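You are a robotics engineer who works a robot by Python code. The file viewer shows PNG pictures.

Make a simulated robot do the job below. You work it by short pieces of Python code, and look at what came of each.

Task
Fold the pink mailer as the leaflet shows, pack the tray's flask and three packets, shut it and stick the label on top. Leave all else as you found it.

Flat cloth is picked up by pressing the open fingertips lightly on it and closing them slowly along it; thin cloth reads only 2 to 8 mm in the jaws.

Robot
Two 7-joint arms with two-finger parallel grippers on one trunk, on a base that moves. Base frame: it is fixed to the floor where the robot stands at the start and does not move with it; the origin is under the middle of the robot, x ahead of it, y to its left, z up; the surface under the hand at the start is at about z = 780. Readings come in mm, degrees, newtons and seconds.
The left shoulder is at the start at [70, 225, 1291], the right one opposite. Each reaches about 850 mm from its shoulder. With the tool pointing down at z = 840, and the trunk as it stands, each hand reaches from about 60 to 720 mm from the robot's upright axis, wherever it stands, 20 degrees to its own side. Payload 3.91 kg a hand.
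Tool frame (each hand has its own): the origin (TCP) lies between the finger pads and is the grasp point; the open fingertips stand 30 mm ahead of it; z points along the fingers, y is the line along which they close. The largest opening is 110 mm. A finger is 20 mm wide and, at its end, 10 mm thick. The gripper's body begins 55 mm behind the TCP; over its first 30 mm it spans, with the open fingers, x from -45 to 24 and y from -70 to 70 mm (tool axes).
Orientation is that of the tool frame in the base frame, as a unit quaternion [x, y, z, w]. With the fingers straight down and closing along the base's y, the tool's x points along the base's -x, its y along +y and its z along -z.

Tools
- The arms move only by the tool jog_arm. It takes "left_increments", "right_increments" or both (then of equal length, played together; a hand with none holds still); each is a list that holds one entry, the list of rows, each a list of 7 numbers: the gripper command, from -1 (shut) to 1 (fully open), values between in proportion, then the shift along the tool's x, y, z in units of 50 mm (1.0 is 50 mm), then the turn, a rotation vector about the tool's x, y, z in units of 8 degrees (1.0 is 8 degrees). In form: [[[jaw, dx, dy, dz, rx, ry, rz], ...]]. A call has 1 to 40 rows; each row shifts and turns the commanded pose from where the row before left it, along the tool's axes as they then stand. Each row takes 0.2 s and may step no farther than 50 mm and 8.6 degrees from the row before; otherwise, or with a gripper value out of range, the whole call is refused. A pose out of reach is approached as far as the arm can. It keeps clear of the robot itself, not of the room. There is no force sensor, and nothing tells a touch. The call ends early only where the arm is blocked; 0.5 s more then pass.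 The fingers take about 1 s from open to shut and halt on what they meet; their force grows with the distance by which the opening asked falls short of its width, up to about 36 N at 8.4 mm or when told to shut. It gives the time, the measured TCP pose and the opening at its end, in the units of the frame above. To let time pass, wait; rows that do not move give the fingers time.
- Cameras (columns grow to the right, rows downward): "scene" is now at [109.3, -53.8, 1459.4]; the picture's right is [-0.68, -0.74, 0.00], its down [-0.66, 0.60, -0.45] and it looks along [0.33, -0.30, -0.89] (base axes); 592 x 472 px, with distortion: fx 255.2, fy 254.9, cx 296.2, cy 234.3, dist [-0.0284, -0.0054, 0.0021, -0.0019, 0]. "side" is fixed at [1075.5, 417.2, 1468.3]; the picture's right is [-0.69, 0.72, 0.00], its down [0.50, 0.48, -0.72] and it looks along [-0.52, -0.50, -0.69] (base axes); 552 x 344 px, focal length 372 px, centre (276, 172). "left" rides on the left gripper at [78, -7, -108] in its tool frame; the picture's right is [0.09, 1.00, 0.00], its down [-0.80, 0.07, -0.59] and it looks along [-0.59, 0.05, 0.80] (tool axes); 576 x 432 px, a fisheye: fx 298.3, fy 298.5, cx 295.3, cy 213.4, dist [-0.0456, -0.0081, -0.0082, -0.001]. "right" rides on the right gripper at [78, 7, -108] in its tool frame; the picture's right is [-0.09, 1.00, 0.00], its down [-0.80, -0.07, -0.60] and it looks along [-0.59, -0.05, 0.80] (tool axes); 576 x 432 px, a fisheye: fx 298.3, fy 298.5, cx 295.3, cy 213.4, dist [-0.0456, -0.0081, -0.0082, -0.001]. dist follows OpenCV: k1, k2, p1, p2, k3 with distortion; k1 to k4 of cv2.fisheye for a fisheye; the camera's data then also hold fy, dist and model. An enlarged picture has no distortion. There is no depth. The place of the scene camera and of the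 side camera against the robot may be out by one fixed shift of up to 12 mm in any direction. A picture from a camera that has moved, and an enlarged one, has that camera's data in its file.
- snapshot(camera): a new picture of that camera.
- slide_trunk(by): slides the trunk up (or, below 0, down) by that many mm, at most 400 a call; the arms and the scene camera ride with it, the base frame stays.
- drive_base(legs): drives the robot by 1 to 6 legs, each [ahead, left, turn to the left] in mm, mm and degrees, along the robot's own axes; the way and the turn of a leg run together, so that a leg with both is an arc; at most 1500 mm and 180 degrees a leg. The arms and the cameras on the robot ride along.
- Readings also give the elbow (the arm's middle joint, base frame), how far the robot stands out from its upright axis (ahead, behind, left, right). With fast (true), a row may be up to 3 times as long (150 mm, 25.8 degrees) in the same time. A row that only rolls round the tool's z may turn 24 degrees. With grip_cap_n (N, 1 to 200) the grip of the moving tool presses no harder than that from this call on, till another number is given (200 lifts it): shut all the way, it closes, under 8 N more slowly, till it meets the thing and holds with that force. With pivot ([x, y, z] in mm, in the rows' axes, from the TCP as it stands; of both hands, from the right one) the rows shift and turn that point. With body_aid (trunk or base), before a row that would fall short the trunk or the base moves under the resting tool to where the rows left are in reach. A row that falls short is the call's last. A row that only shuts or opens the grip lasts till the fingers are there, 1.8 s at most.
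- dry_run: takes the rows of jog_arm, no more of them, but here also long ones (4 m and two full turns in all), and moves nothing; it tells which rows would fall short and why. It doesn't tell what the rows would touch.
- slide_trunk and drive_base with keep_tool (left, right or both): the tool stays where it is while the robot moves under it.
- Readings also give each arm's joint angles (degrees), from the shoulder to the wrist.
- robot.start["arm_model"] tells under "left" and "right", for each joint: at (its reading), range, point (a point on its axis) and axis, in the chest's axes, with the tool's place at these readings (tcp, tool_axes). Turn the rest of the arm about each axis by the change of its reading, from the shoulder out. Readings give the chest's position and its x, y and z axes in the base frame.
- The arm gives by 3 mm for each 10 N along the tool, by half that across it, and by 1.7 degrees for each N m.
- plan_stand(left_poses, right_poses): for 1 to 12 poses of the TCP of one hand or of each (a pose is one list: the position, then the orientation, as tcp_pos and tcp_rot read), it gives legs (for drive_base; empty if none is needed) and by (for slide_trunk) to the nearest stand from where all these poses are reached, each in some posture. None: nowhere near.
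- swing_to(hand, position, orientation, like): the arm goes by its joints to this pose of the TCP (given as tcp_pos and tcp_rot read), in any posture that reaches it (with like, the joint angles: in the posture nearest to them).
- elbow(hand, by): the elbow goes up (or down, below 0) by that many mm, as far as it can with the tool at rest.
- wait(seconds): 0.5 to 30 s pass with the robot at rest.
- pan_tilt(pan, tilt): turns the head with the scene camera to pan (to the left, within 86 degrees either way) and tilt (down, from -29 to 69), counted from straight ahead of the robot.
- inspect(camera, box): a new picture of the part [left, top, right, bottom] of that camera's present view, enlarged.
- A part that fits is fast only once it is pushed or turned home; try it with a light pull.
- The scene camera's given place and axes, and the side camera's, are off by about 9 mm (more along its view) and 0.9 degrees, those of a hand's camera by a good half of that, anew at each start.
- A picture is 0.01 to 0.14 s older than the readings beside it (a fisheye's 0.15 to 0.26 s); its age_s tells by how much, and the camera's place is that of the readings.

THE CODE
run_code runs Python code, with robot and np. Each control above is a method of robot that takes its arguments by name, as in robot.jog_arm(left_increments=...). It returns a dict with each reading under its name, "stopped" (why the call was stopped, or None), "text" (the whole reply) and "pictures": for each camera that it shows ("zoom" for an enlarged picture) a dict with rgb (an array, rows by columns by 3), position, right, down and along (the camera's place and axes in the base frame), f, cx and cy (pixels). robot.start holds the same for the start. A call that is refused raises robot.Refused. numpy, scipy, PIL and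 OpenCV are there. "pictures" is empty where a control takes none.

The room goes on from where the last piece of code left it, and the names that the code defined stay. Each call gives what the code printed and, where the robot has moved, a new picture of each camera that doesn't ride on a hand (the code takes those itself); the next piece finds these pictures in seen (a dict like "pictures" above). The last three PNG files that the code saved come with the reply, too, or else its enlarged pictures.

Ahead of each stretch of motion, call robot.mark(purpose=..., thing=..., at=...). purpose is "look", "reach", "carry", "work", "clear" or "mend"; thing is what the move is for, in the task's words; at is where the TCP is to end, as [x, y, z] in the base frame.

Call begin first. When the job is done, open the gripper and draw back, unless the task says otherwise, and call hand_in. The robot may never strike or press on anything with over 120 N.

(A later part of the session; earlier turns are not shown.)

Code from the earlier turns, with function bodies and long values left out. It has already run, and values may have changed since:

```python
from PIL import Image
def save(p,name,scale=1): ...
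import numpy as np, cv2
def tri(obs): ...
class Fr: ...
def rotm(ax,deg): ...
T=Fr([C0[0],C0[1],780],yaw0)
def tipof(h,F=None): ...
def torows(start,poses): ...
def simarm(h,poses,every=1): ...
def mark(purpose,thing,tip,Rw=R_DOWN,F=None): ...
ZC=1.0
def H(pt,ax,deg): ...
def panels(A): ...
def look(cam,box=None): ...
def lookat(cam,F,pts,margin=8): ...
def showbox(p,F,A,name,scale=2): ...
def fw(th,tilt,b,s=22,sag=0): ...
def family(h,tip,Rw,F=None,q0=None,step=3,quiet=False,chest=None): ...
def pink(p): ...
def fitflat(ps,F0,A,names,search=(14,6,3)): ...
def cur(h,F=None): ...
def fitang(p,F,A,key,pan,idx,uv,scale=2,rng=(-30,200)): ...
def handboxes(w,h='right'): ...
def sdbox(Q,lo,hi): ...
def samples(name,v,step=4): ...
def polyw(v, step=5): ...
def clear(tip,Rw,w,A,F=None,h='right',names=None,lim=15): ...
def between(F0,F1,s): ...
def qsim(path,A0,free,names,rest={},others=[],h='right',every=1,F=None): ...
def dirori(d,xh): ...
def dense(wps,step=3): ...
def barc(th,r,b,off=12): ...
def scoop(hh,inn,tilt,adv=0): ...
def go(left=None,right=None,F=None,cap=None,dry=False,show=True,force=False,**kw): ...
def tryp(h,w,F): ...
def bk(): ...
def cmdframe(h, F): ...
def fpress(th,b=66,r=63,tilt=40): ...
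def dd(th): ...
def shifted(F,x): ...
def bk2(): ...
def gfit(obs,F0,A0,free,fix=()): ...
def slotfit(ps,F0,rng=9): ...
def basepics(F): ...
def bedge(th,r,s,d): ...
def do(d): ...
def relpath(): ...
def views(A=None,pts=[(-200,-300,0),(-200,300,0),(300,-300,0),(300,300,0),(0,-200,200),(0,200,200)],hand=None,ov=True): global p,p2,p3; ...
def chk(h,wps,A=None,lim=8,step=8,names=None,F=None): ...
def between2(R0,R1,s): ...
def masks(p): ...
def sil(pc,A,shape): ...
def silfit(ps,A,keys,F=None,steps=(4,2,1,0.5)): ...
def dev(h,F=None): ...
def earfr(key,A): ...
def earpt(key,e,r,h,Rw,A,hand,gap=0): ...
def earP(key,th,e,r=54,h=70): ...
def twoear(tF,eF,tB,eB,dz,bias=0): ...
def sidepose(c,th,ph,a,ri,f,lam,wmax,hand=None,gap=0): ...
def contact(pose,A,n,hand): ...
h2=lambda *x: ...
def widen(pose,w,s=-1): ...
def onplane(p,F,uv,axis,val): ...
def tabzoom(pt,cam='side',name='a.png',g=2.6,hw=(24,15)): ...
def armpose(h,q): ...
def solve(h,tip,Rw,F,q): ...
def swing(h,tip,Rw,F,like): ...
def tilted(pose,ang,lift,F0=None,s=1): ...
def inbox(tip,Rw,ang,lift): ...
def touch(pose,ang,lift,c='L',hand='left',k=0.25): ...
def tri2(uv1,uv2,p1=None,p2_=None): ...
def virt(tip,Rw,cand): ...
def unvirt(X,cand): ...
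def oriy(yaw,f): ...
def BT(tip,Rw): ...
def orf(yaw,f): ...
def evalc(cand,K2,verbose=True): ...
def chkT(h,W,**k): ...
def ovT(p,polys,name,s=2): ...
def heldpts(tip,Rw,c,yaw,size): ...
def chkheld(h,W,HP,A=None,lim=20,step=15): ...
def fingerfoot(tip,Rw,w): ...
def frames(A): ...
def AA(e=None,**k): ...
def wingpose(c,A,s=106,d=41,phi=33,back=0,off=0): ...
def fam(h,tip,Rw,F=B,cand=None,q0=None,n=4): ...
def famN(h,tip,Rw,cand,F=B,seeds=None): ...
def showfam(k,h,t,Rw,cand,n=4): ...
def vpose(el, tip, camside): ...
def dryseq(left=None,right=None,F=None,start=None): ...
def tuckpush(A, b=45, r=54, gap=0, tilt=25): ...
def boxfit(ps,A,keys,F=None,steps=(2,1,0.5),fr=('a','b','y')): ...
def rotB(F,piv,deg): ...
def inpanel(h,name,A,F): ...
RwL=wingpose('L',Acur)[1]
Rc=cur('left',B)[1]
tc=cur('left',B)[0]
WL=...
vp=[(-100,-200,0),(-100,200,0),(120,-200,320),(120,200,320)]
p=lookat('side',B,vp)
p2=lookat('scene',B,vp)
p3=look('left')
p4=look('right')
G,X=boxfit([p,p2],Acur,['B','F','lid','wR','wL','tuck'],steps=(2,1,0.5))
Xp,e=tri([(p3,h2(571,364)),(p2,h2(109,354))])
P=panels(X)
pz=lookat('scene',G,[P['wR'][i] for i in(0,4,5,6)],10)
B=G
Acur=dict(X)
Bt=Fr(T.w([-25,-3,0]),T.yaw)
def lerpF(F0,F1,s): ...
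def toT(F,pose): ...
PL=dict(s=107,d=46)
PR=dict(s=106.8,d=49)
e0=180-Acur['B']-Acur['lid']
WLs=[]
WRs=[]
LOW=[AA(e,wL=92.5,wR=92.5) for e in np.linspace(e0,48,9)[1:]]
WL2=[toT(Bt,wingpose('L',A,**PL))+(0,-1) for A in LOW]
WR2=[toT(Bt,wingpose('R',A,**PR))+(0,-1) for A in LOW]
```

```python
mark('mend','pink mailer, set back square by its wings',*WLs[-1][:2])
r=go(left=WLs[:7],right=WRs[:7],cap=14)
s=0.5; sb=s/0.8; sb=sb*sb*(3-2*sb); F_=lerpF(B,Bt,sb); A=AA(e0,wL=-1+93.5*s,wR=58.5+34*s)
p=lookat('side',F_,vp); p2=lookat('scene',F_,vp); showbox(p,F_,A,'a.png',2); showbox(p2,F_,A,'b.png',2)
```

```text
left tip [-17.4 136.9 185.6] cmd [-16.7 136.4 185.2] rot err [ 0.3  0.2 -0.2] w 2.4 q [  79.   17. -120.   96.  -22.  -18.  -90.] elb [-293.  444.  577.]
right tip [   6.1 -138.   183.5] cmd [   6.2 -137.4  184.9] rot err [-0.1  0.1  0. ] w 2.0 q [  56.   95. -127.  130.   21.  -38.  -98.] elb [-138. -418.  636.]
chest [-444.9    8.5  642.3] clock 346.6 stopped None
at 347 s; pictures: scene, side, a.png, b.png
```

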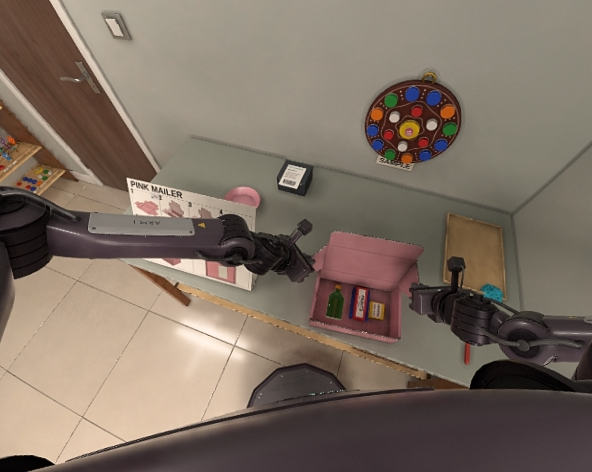

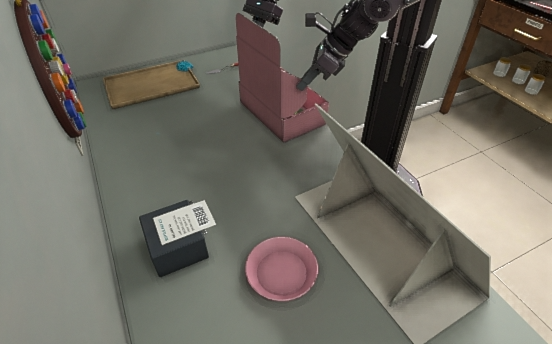

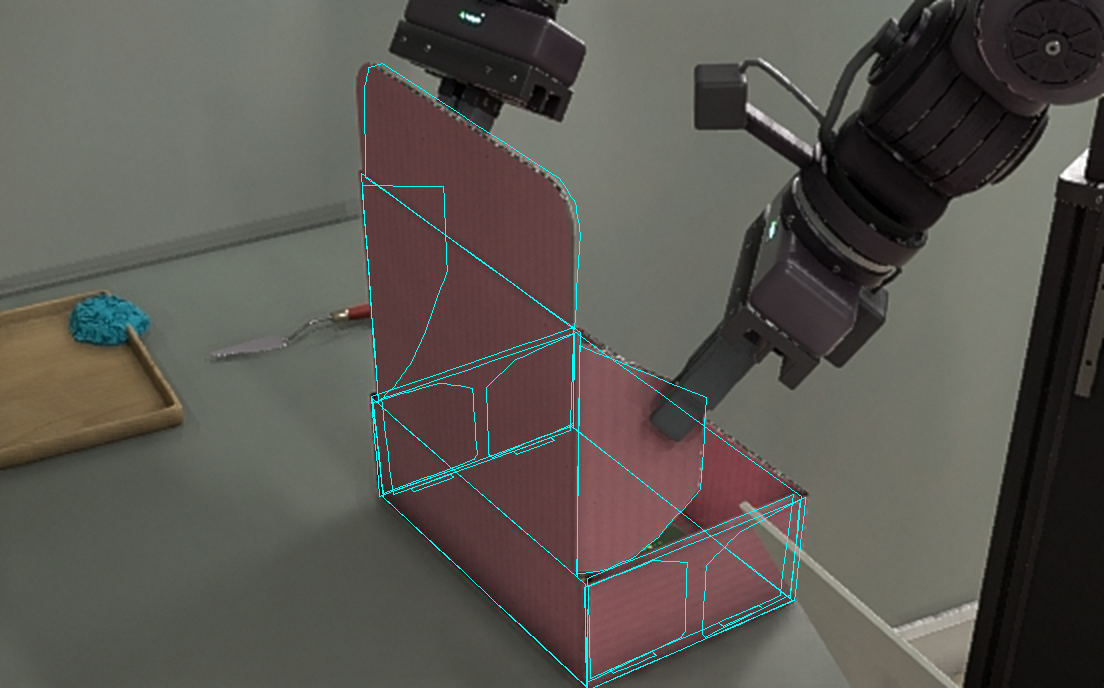

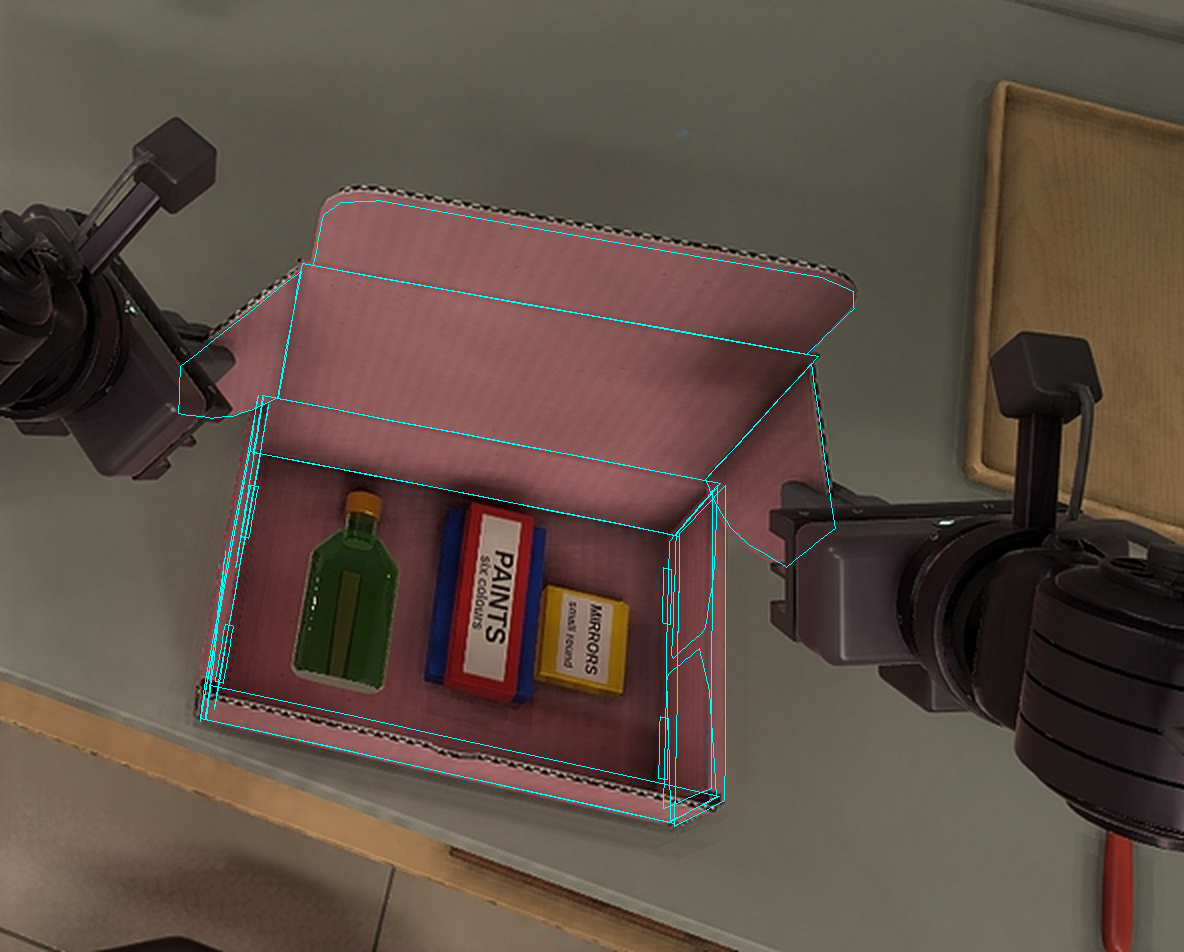

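```python
mark('work','wings of the mailer lid',*WLs[-1][:2])
r=go(left=WLs[7:],right=WRs[7:],cap=14)
B=Bt; Acur=AA(e0,wL=92.5,wR=92.5,tuck=0,F=87.5)
p=lookat('side',B,vp); p2=lookat('scene',B,vp); p3=look('left'); p4=look('right')
G,X=boxfit([p,p2],Acur,['B','F','lid','tuck'],steps=(1,0.5))
showbox(p,G,X,'a.png',2)
im=np.hstack([p3['rgb'],p4['rgb']]); Image.fromarray(im).resize((1728,648),Image.LANCZOS).save('c.png'); showbox(p2,G,X,'b.png',2)
```

```text
left tip [  9.4 108.8 186.2] cmd [  9.1 110.  185.1] rot err [ 0.2  0.3 -0.2] w 2.5 q [  65.    5. -105.   89.  -42.  -51.  -54.] elb [-272.  378.  512.]
right tip [   5.6 -117.2  185.3] cmd [   6.1 -115.9  184.8] rot err [0.  0.4 0.1] w 2.0 q [  56.   82. -120.  131.    8.  -66.  -64.] elb [ -87. -383.  603.]
chest [-444.6    8.4  642.3] clock 349.0 stopped None
{'B': 87.5, 'F': 89.0, 'lid': 2.0, 'tuck': 1, 'a': -1.5, 'b': 0.5, 'y': -1.5} e 90.5 2784 2135
at 349 s; pictures: scene, side, a.png, c.png, b.png
```

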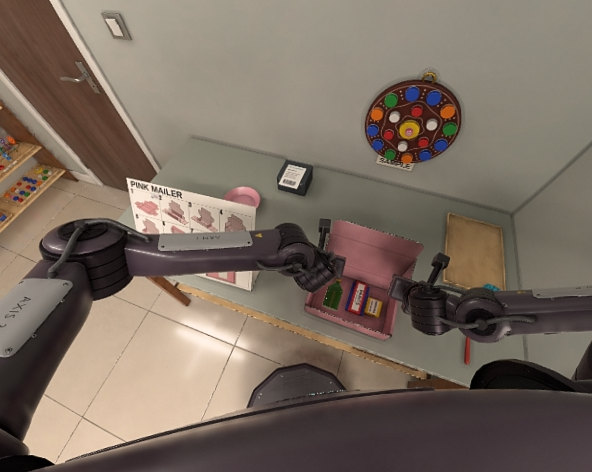

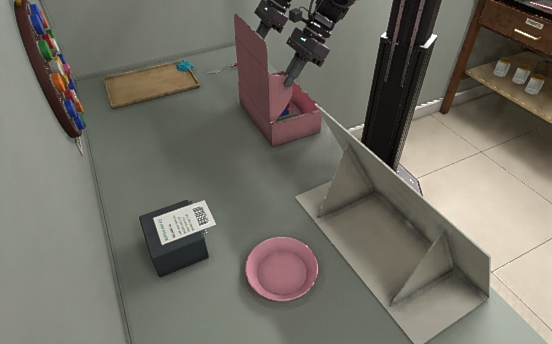

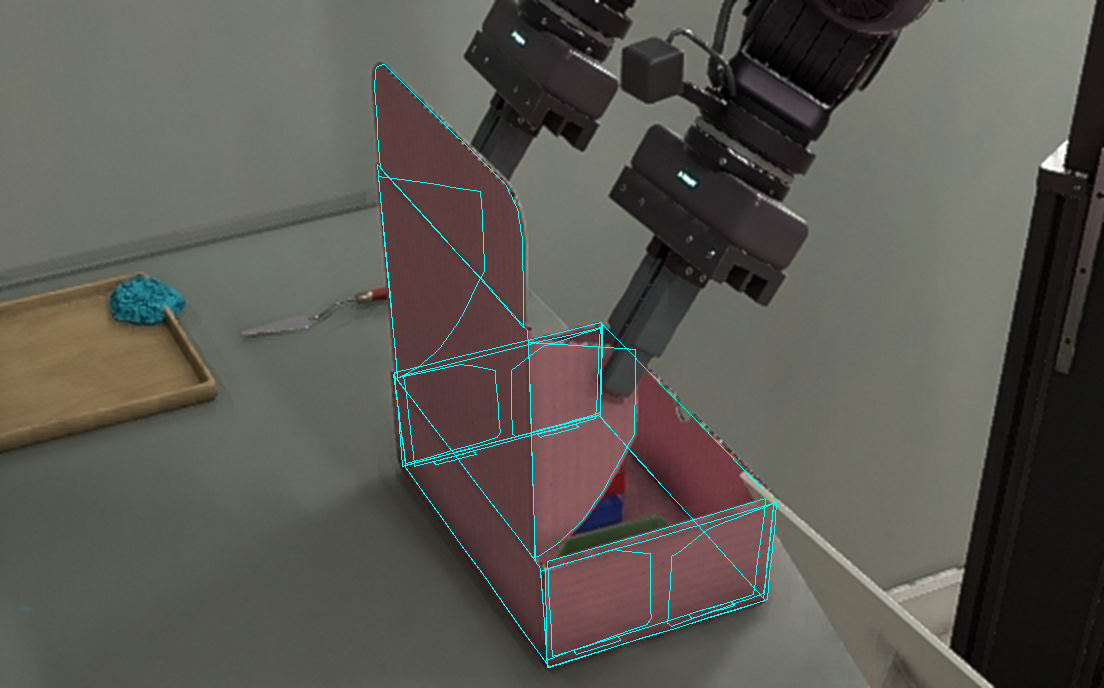

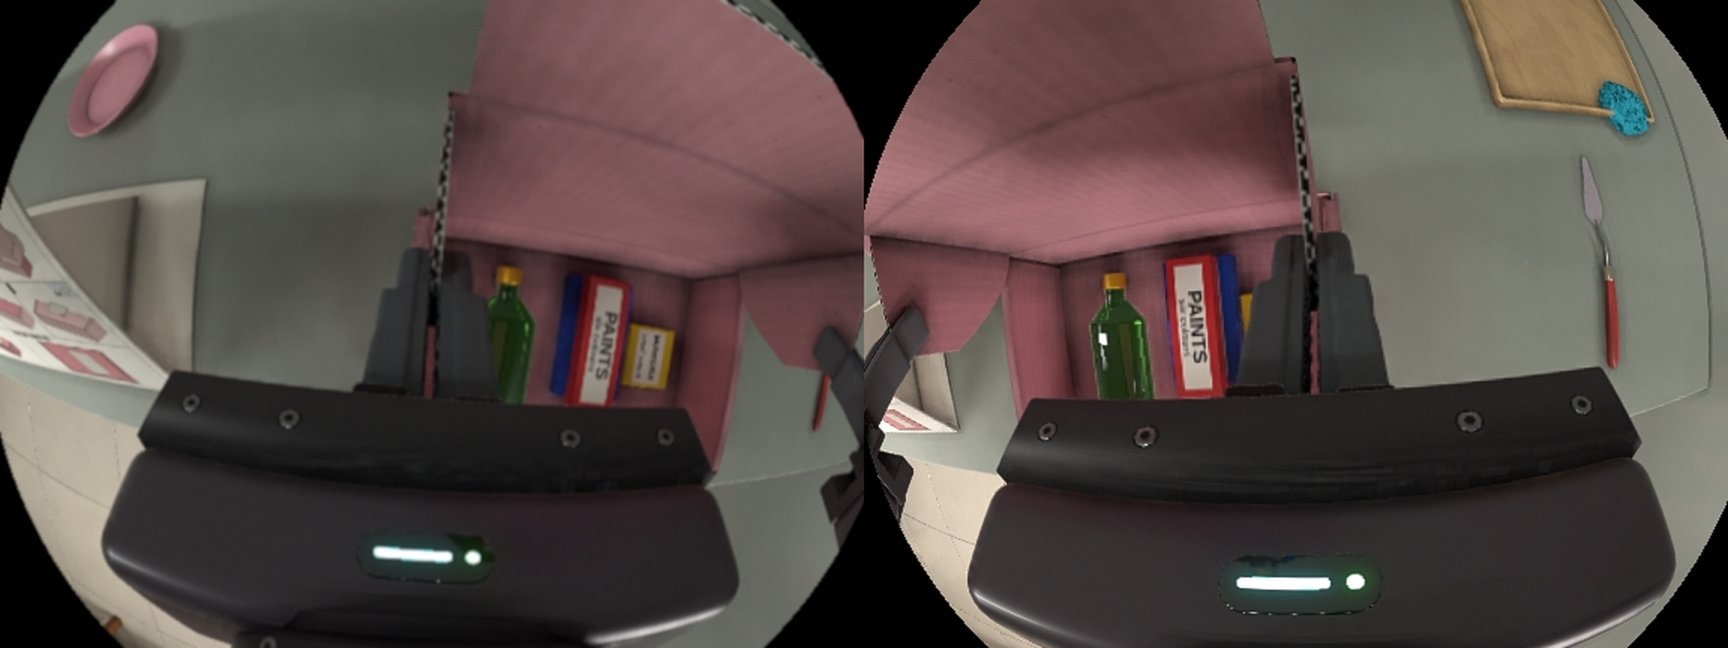

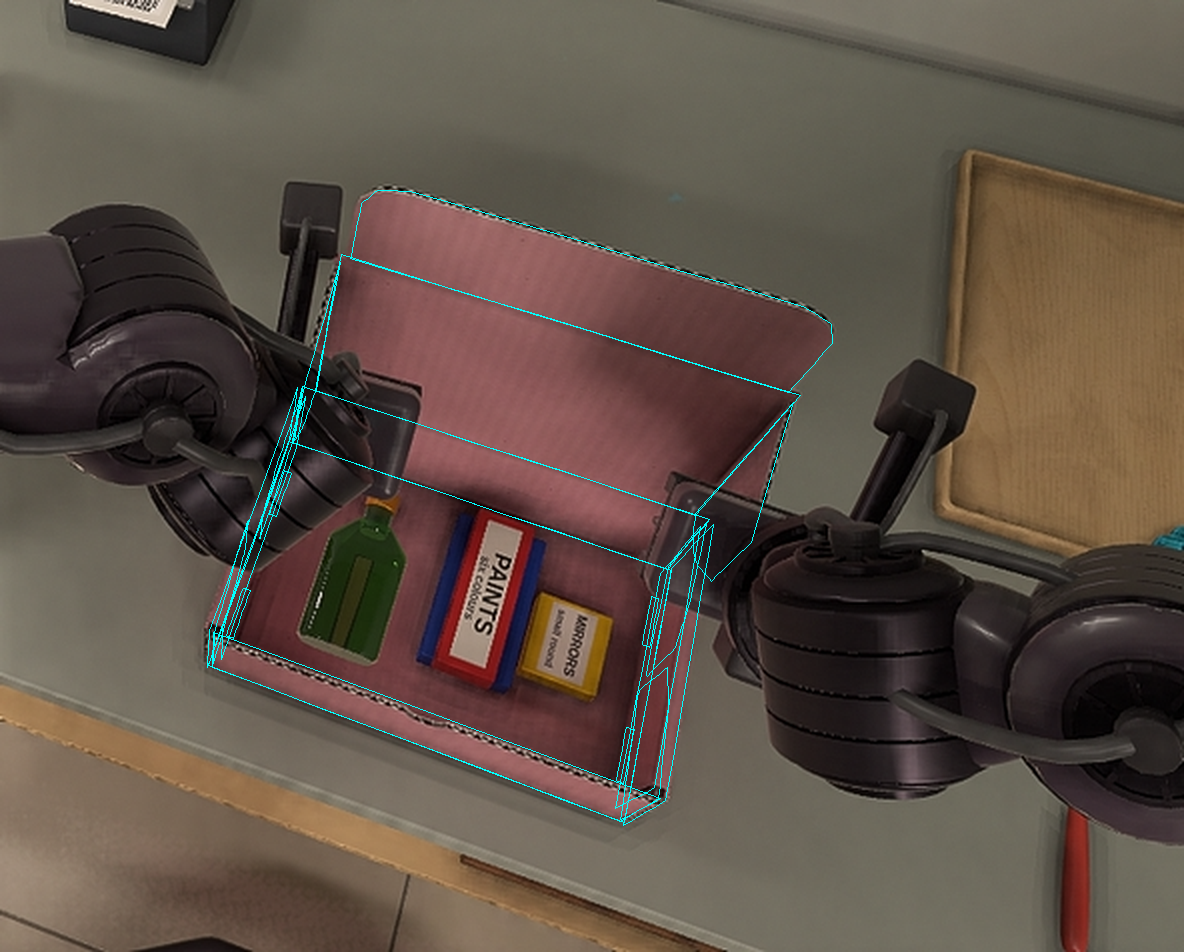

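```python
def both(A,F_): return toT(F_,wingpose('L',A,**PL))+(0,-1),toT(F_,wingpose('R',A,**PR))+(0,-1)
es=np.linspace(e0,63,7)[1:]; Wb=[both(AA(e,wL=min(94,92.5+0.5*(i+1)),wR=min(94,92.5+0.5*(i+1))),Bt) for i,e in enumerate(es)]
mark('work','mailer lid, lowered by its wings',*both(AA(46,wL=94,wR=94),Bt)[1][:2])
r=go(left=[w[0] for w in Wb],right=[w[1] for w in Wb],cap=12)
Acur=AA(63,wL=94,wR=94)
vp2=[(-100,-160,0),(-100,160,0),(100,-160,270),(100,160,270)]
def check3(A,keys,fit=True):
    global p,p2,p3,p4,G,X
    p=lookat('side',B,vp2); p2=lookat('scene',B,vp2); p3=look('left'); p4=look('right')
    G,X=boxfit([p,p2],A,keys,steps=(2,1,0.5)) if fit else (B,A)
    save(p,'a.png',2); showbox(p2,G,X,'b.png',2)
    Image.fromarray(np.hstack([p3['rgb'],p4['rgb']])).resize((1728,648),Image.LANCZOS).save('c.png')
check3(Acur,['B','F','lid','tuck'])
```

```text
left tip [-33.9 107.8 152.4] cmd [-33.4 108.8 153. ] rot err [-0.1  0.4 -0.4] w 2.7 q [  63.   -2. -145.   88.   42.  -65.  -88.] elb [-269.  351.  491.]
right tip [ -37.4 -114.2  152.9] cmd [ -36.  -114.6  151.4] rot err [-0.1  0.2  0.2] w 2.3 q [ -39.   31.  -41.  109.   73.  -16. -149.] elb [-332. -352.  428.]
chest [-445.9    8.8  640.9] clock 354.1 stopped None
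{'B': 86.0, 'F': 90.0, 'lid': 30.3, 'tuck': 0, 'a': -4, 'b': 1.5, 'y': -2} e 63.7 2612 1600
at 354 s; pictures: scene, side, a.png, b.png, c.png
```

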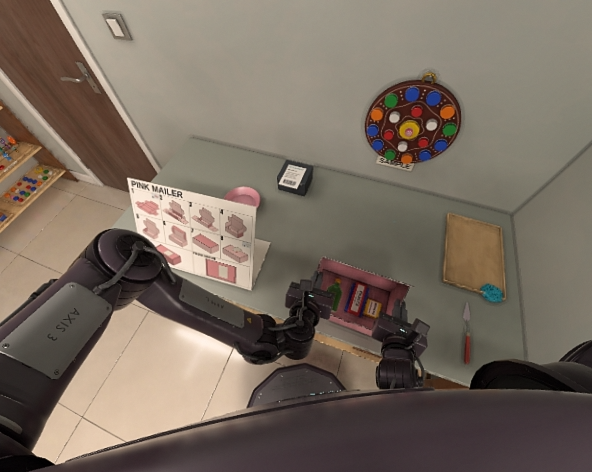

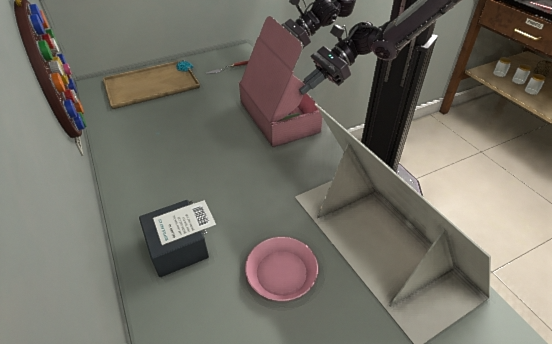

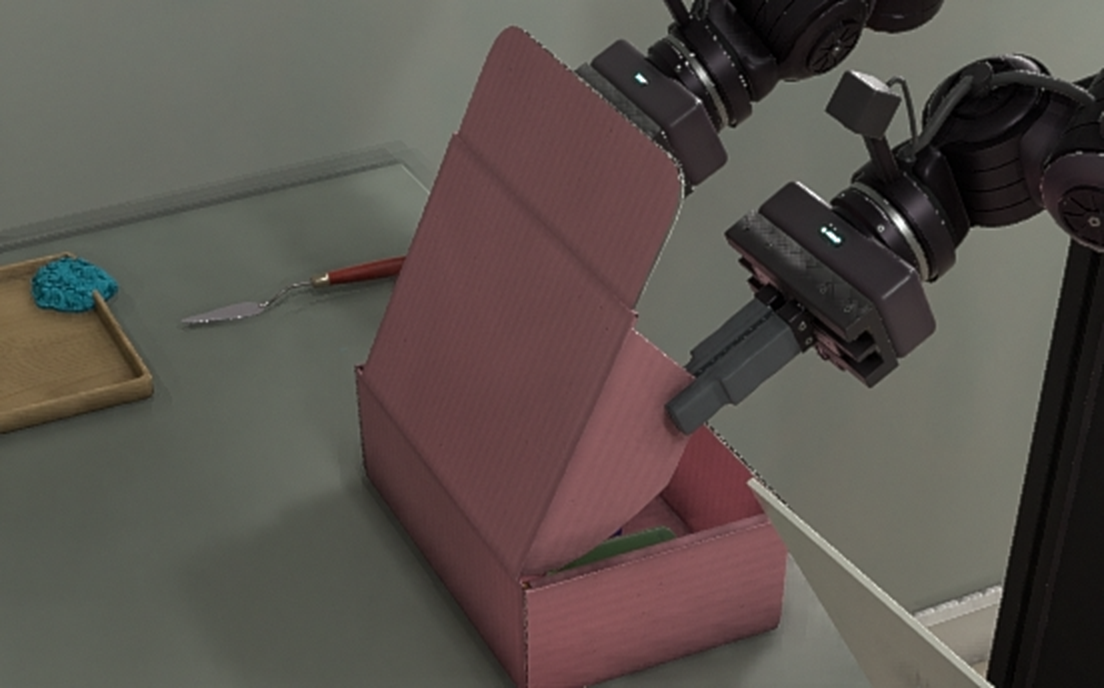

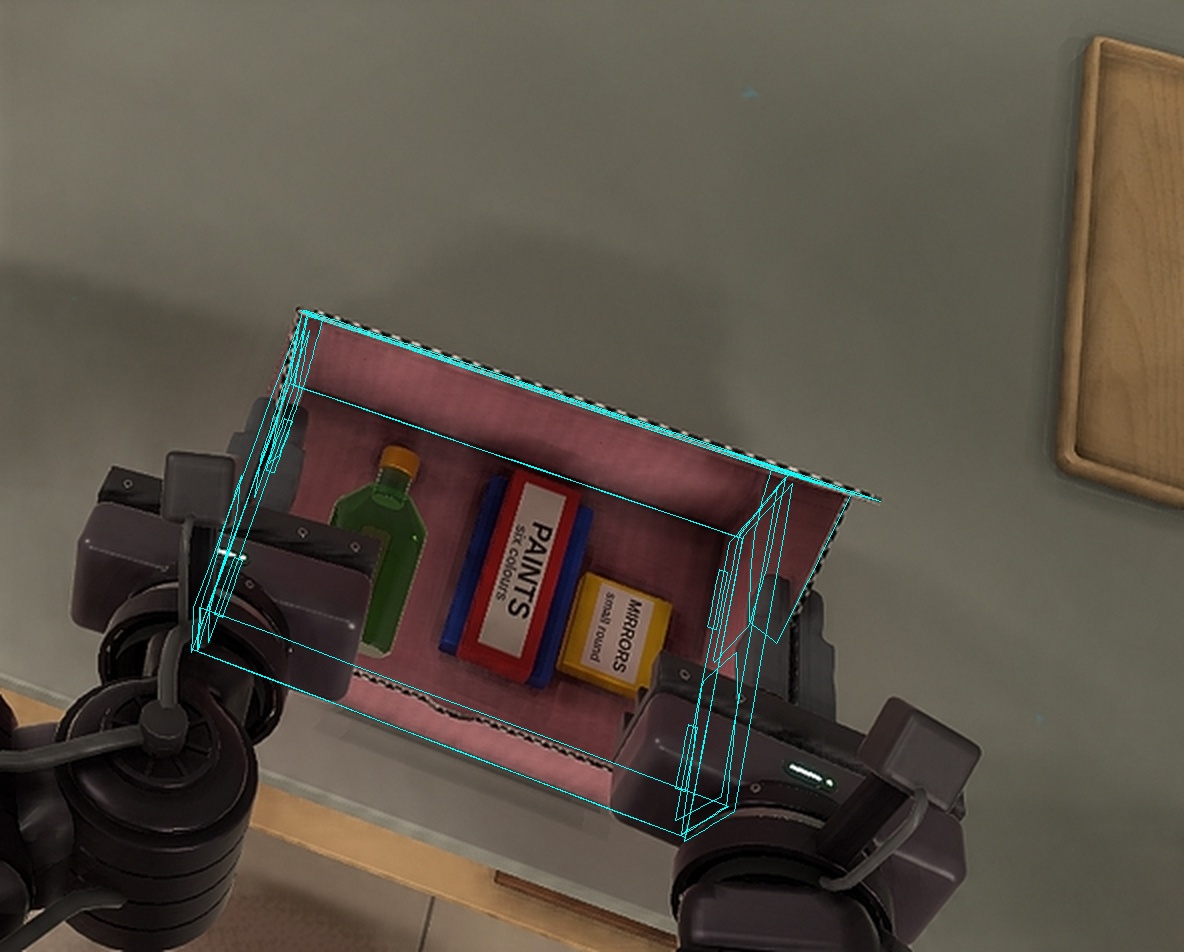

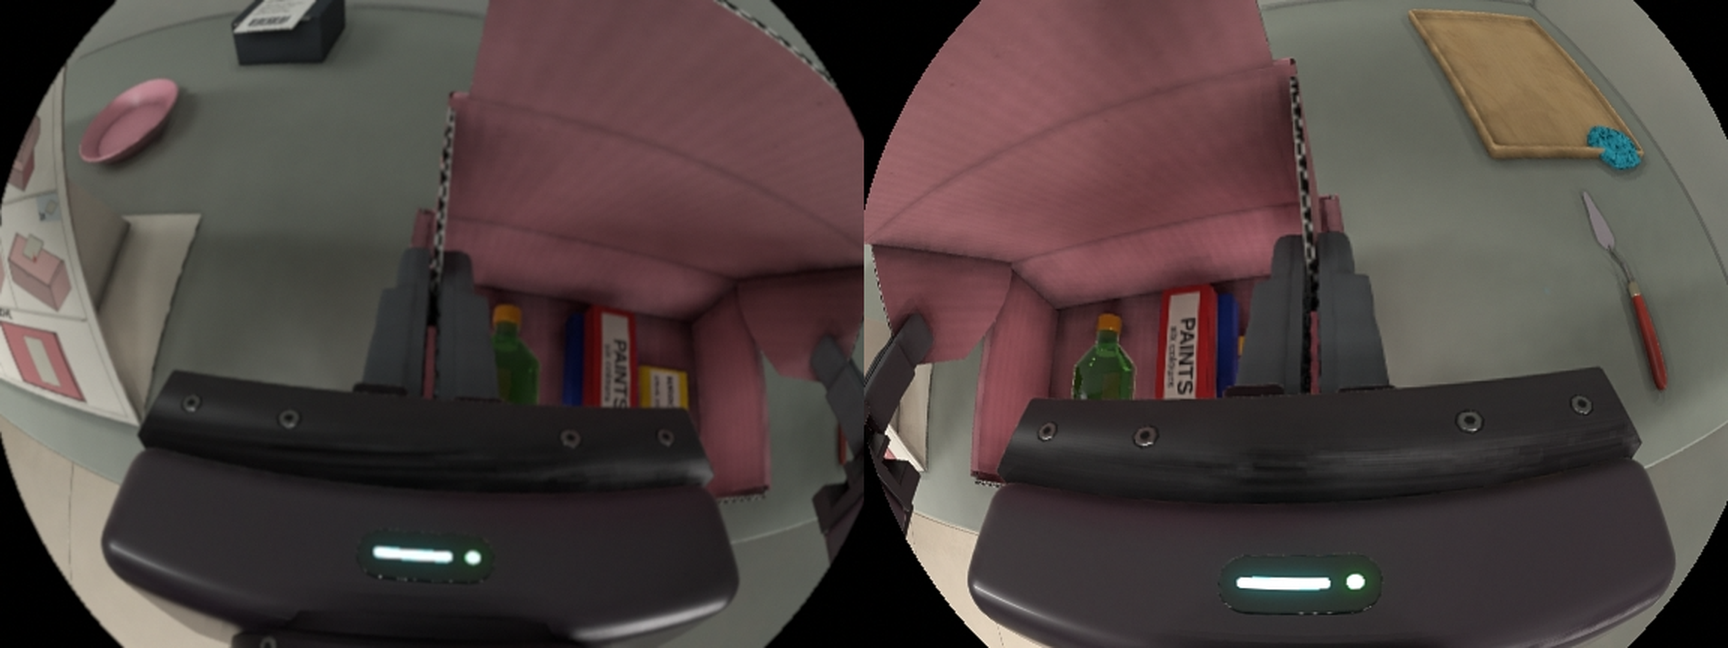

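```python
es=np.linspace(63,45,6)[1:]; Wb=[both(AA(e,wL=94,wR=94),Bt) for e in es]
r=go(left=[w[0] for w in Wb],right=[w[1] for w in Wb],cap=12)
Acur=AA(45,wL=94,wR=94)
check3(Acur,['B','F','lid','tuck'])
```

```text
left tip [-53.7 109.8 122.5] cmd [-52.1 108.8 121.7] rot err [-0.1  0.1  0.1] w 2.7 q [  37.   -4. -148.   57.   78.  -47. -112.] elb [-346.  292.  393.]
right tip [ -55.3 -113.5  121.8] cmd [ -54.1 -114.6  119.4] rot err [-0.1  0.3  0. ] w 2.4 q [ -36.   14.  -35.   83.   75.   14. -139.] elb [-383. -279.  394.]
chest [-447.5    8.   644.1] clock 355.6 stopped None
{'B': 88.5, 'F': 94.0, 'lid': 46.0, 'tuck': -2.0, 'a': -1, 'b': 1.5, 'y': -0.5} e 45.5 2132 1591
at 356 s; pictures: scene, side, a.png, b.png, c.png
```

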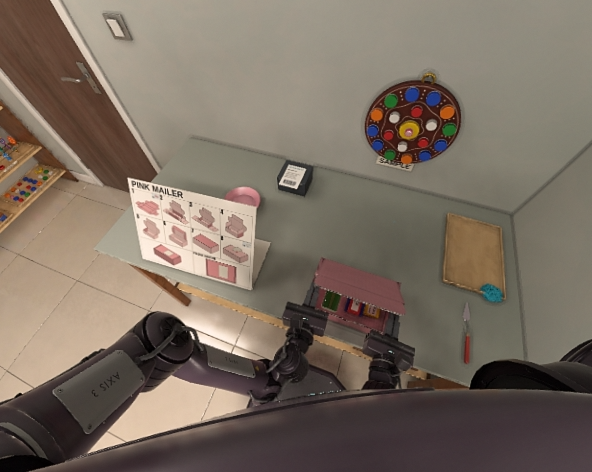

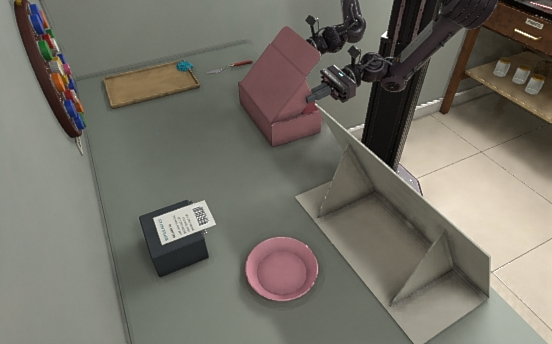

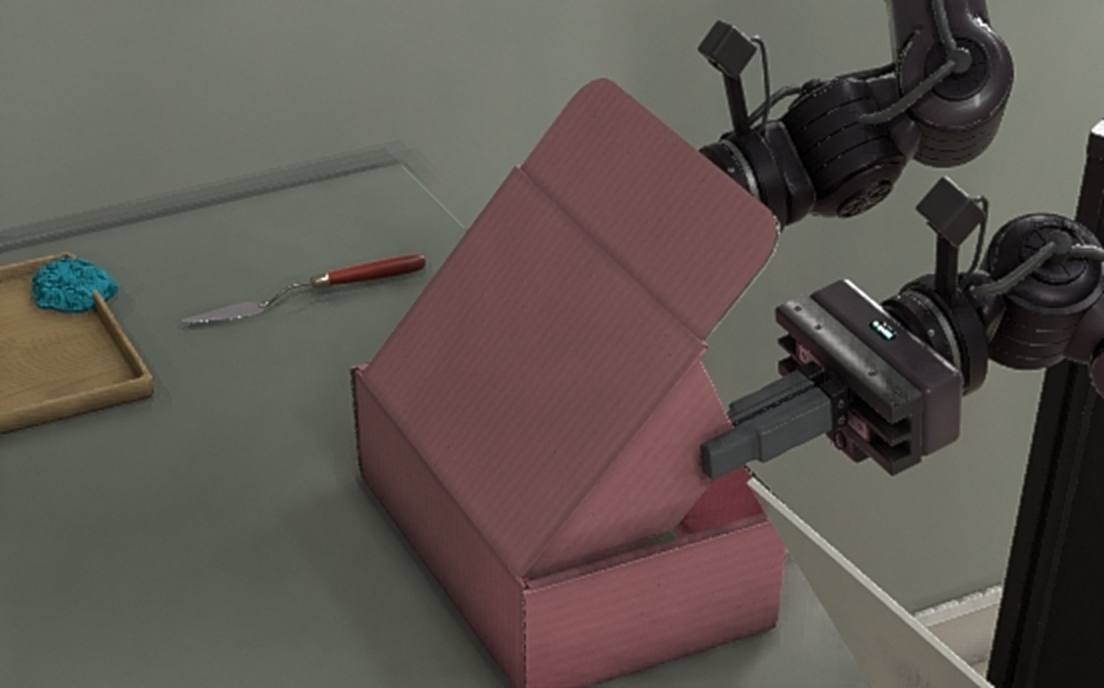

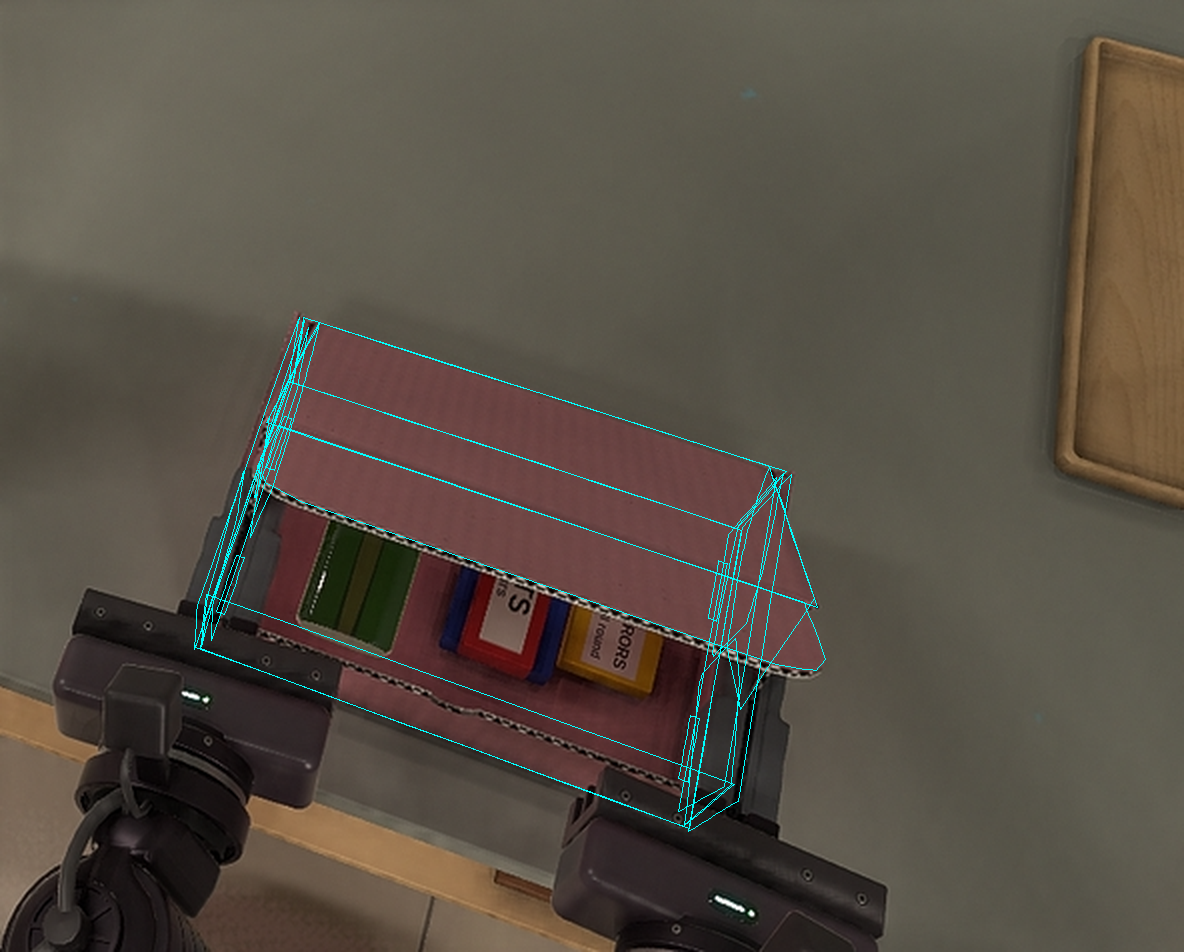

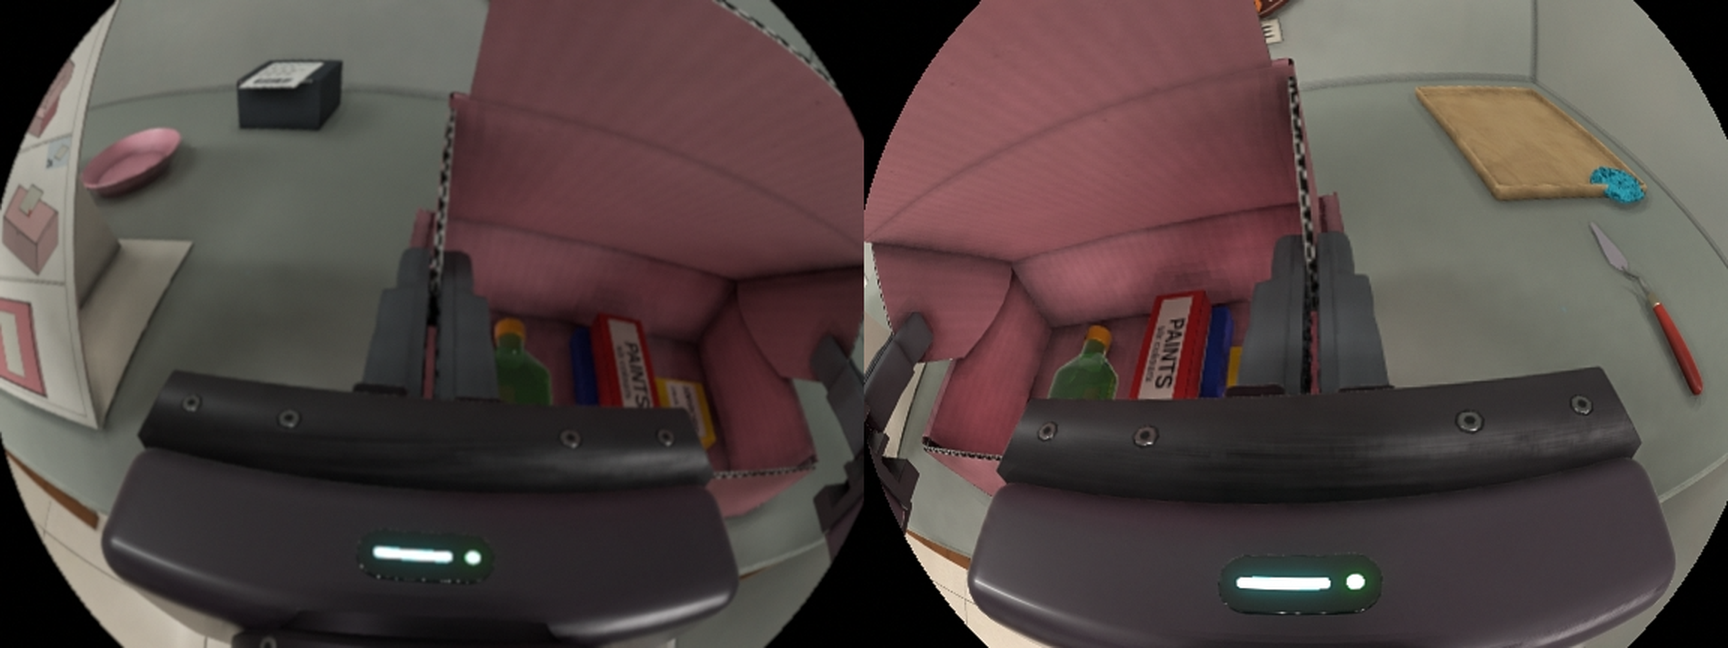

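```python
B=G; Acur=dict(X); Acur.update(F=87.5,tuck=-1,wR=88,wL=94)
eH=180-Acur['B']-Acur['lid']; print(eH)
def vgeom(A):
    M=frames(A); Q=(M['lid']@np.array([311,0,ZC,1]))[:3]
    u1=-M['lid'][:3,0]; n1=-M['lid'][:3,2]; u2=M['tuck'][:3,0]; n2=-M['tuck'][:3,2]
    return Q,u1,n1,u2,n2
def vR(el): return dirori([-np.cos(np.radians(el)),0,np.sin(np.radians(el))],[0,-1,0])
def vgrip(A,r=42,b=0,el=None,w=None,gap=0):
    Q,u1,n1,u2,n2=vgeom(A); e=180-A['B']-A['lid']
    if el is None: el=e+90-A['tuck']/2
    t=np.array([-np.cos(np.radians(el)),0,np.sin(np.radians(el))]); j=np.array([-t[2],0,t[0]])
    c2=Q+r*u2+(1.25+gap)*n2
    if w is None:
        r1=((c2-Q-1.25*n1)@t)/(u1@t); c1=Q+r1*u1+1.25*n1; w=(c2-c1)@j
    else:
        if j@n2<0: c2=c2-10*(j@n2)*n2   # outer tip edge touches first
    return c2-j*w/2+[0,b,0],vR(el),w
for th in(72,85,96,107): print(th,vgrip(AA(eH,tuck=th))[0::2])
wv=vgrip(AA(eH,tuck=72))[2]
for th in(0,20,40,60,72):
    A=AA(eH,tuck=th); ps_=vgrip(A,el=99.5,w=wv); print(th,ps_[0].round(1),clear(*ps_,A,None,'right',None,15),'L:',clear(tipof('left',B),cur('left',B)[1],3,A,None,'left',['tuck'],20))
tr,Rr_,_=cur('right',B); V0=vgrip(AA(eH,tuck=0),el=99.5,w=wv,gap=14)
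def elR(el,roll): return dirori([-np.cos(np.radians(el)),0,np.sin(np.radians(el))],rotm([-np.cos(np.radians(el)),0,np.sin(np.radians(el))],-roll)@np.array([np.sin(np.radians(el)),0,np.cos(np.radians(el))]))
print(elR(99.5,90).round(2),V0[1].round(2))
WR=[(tr-Rr_[:,2]*42,Rr_,24,14),((-62,-190,150),elR(25,5),30,25),((-15,-200,235),elR(58,25),45,28),((-20,-95,282),elR(88,65),62,28),((-25,-10,268),elR(99.5,90),wv,28),V0+(15,)]
chk('right',WR,lim=12,step=12)
VS=[vgrip(AA(eH,tuck=th),el=99.5,w=wv) for th in(0,36,72)]+[vgrip(AA(40,tuck=90)),vgrip(AA(35,tuck=107)),vgrip(AA(22,tuck=107))]
print(dryseq(right=WR+VS))
_=go(right=WR,F=B,dry=True)
```

```text
45.5
72 (array([-31.2,   0. , 165.3]), np.float64(69.4268906582268))
85 (array([-28.7,   0. , 161.3]), np.float64(63.62027181108955))
96 (array([-25.9,   0. , 158.3]), np.float64(58.06483299783756))
107 (array([-22.7,   0. , 156. ]), np.float64(51.9747562386557))
0 [-17.4   0.  217.9] {'tuck': '0 tip+'} L: {}
20 [-29.2   0.  204.6] {'tuck': '0 tip+'} L: {}
40 [-34.7   0.  188.2] {'lid': '14 tip-', 'tuck': '0 tip+'} L: {}
60 [-34.    0.  173.6] {'lid': '4 tip-', 'tuck': '0 tip+'} L: {'tuck': '9 rail'}
72 [-31.2   0.  165.3] {'lid': '0 tip-', 'tuck': '0 tip+'} L: {'tuck': '10 fin+'}
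[[ 0.  -1.  -0.2]
 [-1.  -0.  -0. ]
 [-0.   0.2 -1. ]] [[ 0.  -1.  -0.2]
 [-1.   0.  -0. ]
 [ 0.   0.2 -1. ]]
right [ -38. -113.  121.] 6 {'wR': '-4 tip+'}
right [ -48. -112.  123.] 12 {'wR': '-1 tip+'}
right [ -59. -112.  125.] 18 {'wR': '5 tip+'}
right hand would fall short: row 4 (row 4: joint 2, 4 at its end (1 is at the shoulder); short by 105.0 mm and 44.0 degrees; another posture of the arm reaches the last pose; with body_aid the robot looks for a place from which the rows are in reach)
28 rows; right hand would fall short: row 14, 15, 16, 17, 18, 19, 20, 23, 24, 25, 26, 27, 28 (row 14: joint 2, 4 at its end (1 is at the shoulder); short by 7.0 mm and 3.0 degrees; another posture of the arm reaches the last pose; with body_aid the robot looks for a place from which the rows are in reach)
right max ik err 99.6 end q [-65. 140.  29. 118. -42.   9.  97.] elb [   6. -197.  731.]
at 356 s; pictures: scene, side
```

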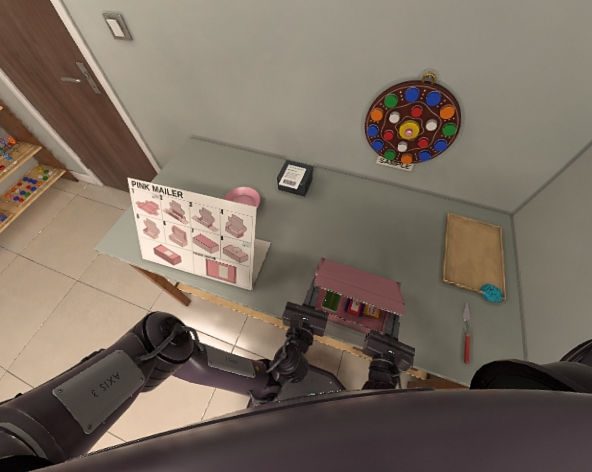

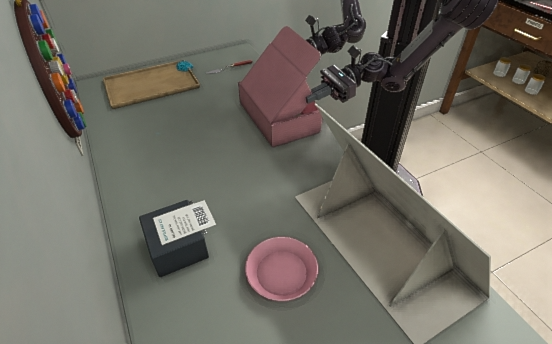

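```python
WR=[(tr-Rr_[:,2]*40,Rr_,24,14),((-58,-172,132),elR(18,0),28,25),((10,-200,150),elR(48,12),40,28),((35,-195,190),elR(78,45),55,28),((12,-130,226),elR(96,80),66,28),((-4,-50,230),elR(99.5,90),wv,28),V0+(18,)]
chk('right',WR,lim=12,step=12)
print(dryseq(right=WR+VS))
_=go(right=WR+[v+(15,) for v in VS],F=B,dry=True)
```

```text
right [ -37. -113.  121.] 6 {'wR': '-4 tip+'}
right [ -47. -112.  123.] 12 {'wR': '-1 tip+'}
right [ -57. -112.  125.] 18 {'wR': '4 tip+'}
right [ -64. -132.  128.] 25 {'wR': '10 tip-'}
right [ -62. -142.  129.] 26 {'wR': '9 tip-'}
every row is in reach
41 rows; every row is in reach
right max ik err 170.0 end q [-65. 146.  10. 133. -17. -37.  96.] elb [   8. -173.  734.]
at 356 s; pictures: scene, side
```

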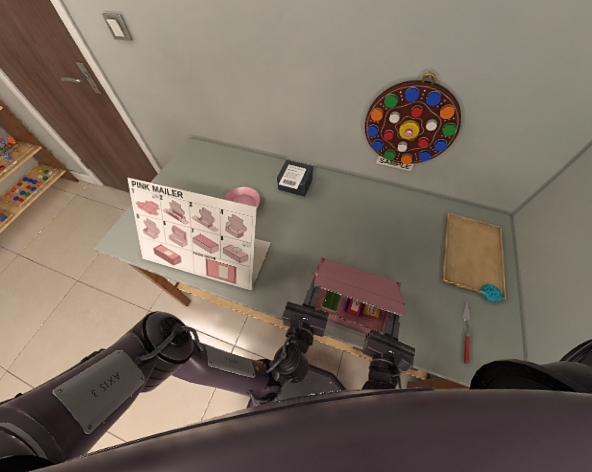

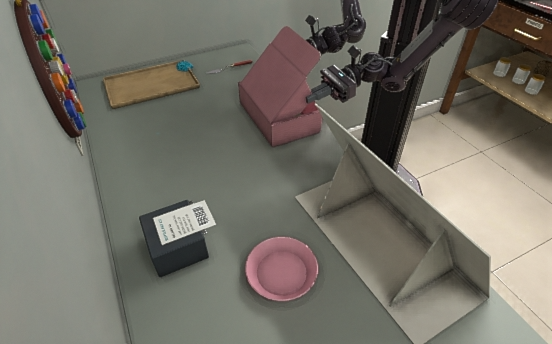

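```python
WR[0]=(tr-Rr_[:,2]*46,Rr_,24,16); WR[1]=((-62,-174,133),elR(18,0),28,25)
mark('clear','right wing of the mailer lid',WR[0][0],WR[0][1],F=B)
r=go(right=[(tr,Rr_,24,-1)],F=B,show=False)
r=go(right=WR[:1],F=B,show=False)
mark('reach','tuck flap of the mailer lid',*V0[:2],F=B)
r=go(right=WR[1:],F=B)
check3(Acur,['lid','tuck'])
```

```text
left tip [-27.5 110.9 122.9] cmd [-26.6 110.2 121.7] rot err [ 0.2 -0.3 -0. ] w 2.5 q [  36.   -4. -147.   57.   79.  -46. -114.] elb [-346.  292.  391.]
right tip [ -9.   -1.7 228.2] cmd [ -7.4  -0.  227.7] rot err [-0.1  0.1 -0. ] w 69.3 q [ 60.  58. -80. 113. -83. -10.  83.] elb [ -19. -285.  557.]
chest [-443.6    8.1  643. ] clock 364.1 stopped None
{'lid': 46.3, 'tuck': -5, 'a': 1, 'b': -1, 'y': 0} e 45.2 3356 2972
at 364 s; pictures: scene, side, a.png, b.png, c.png
```

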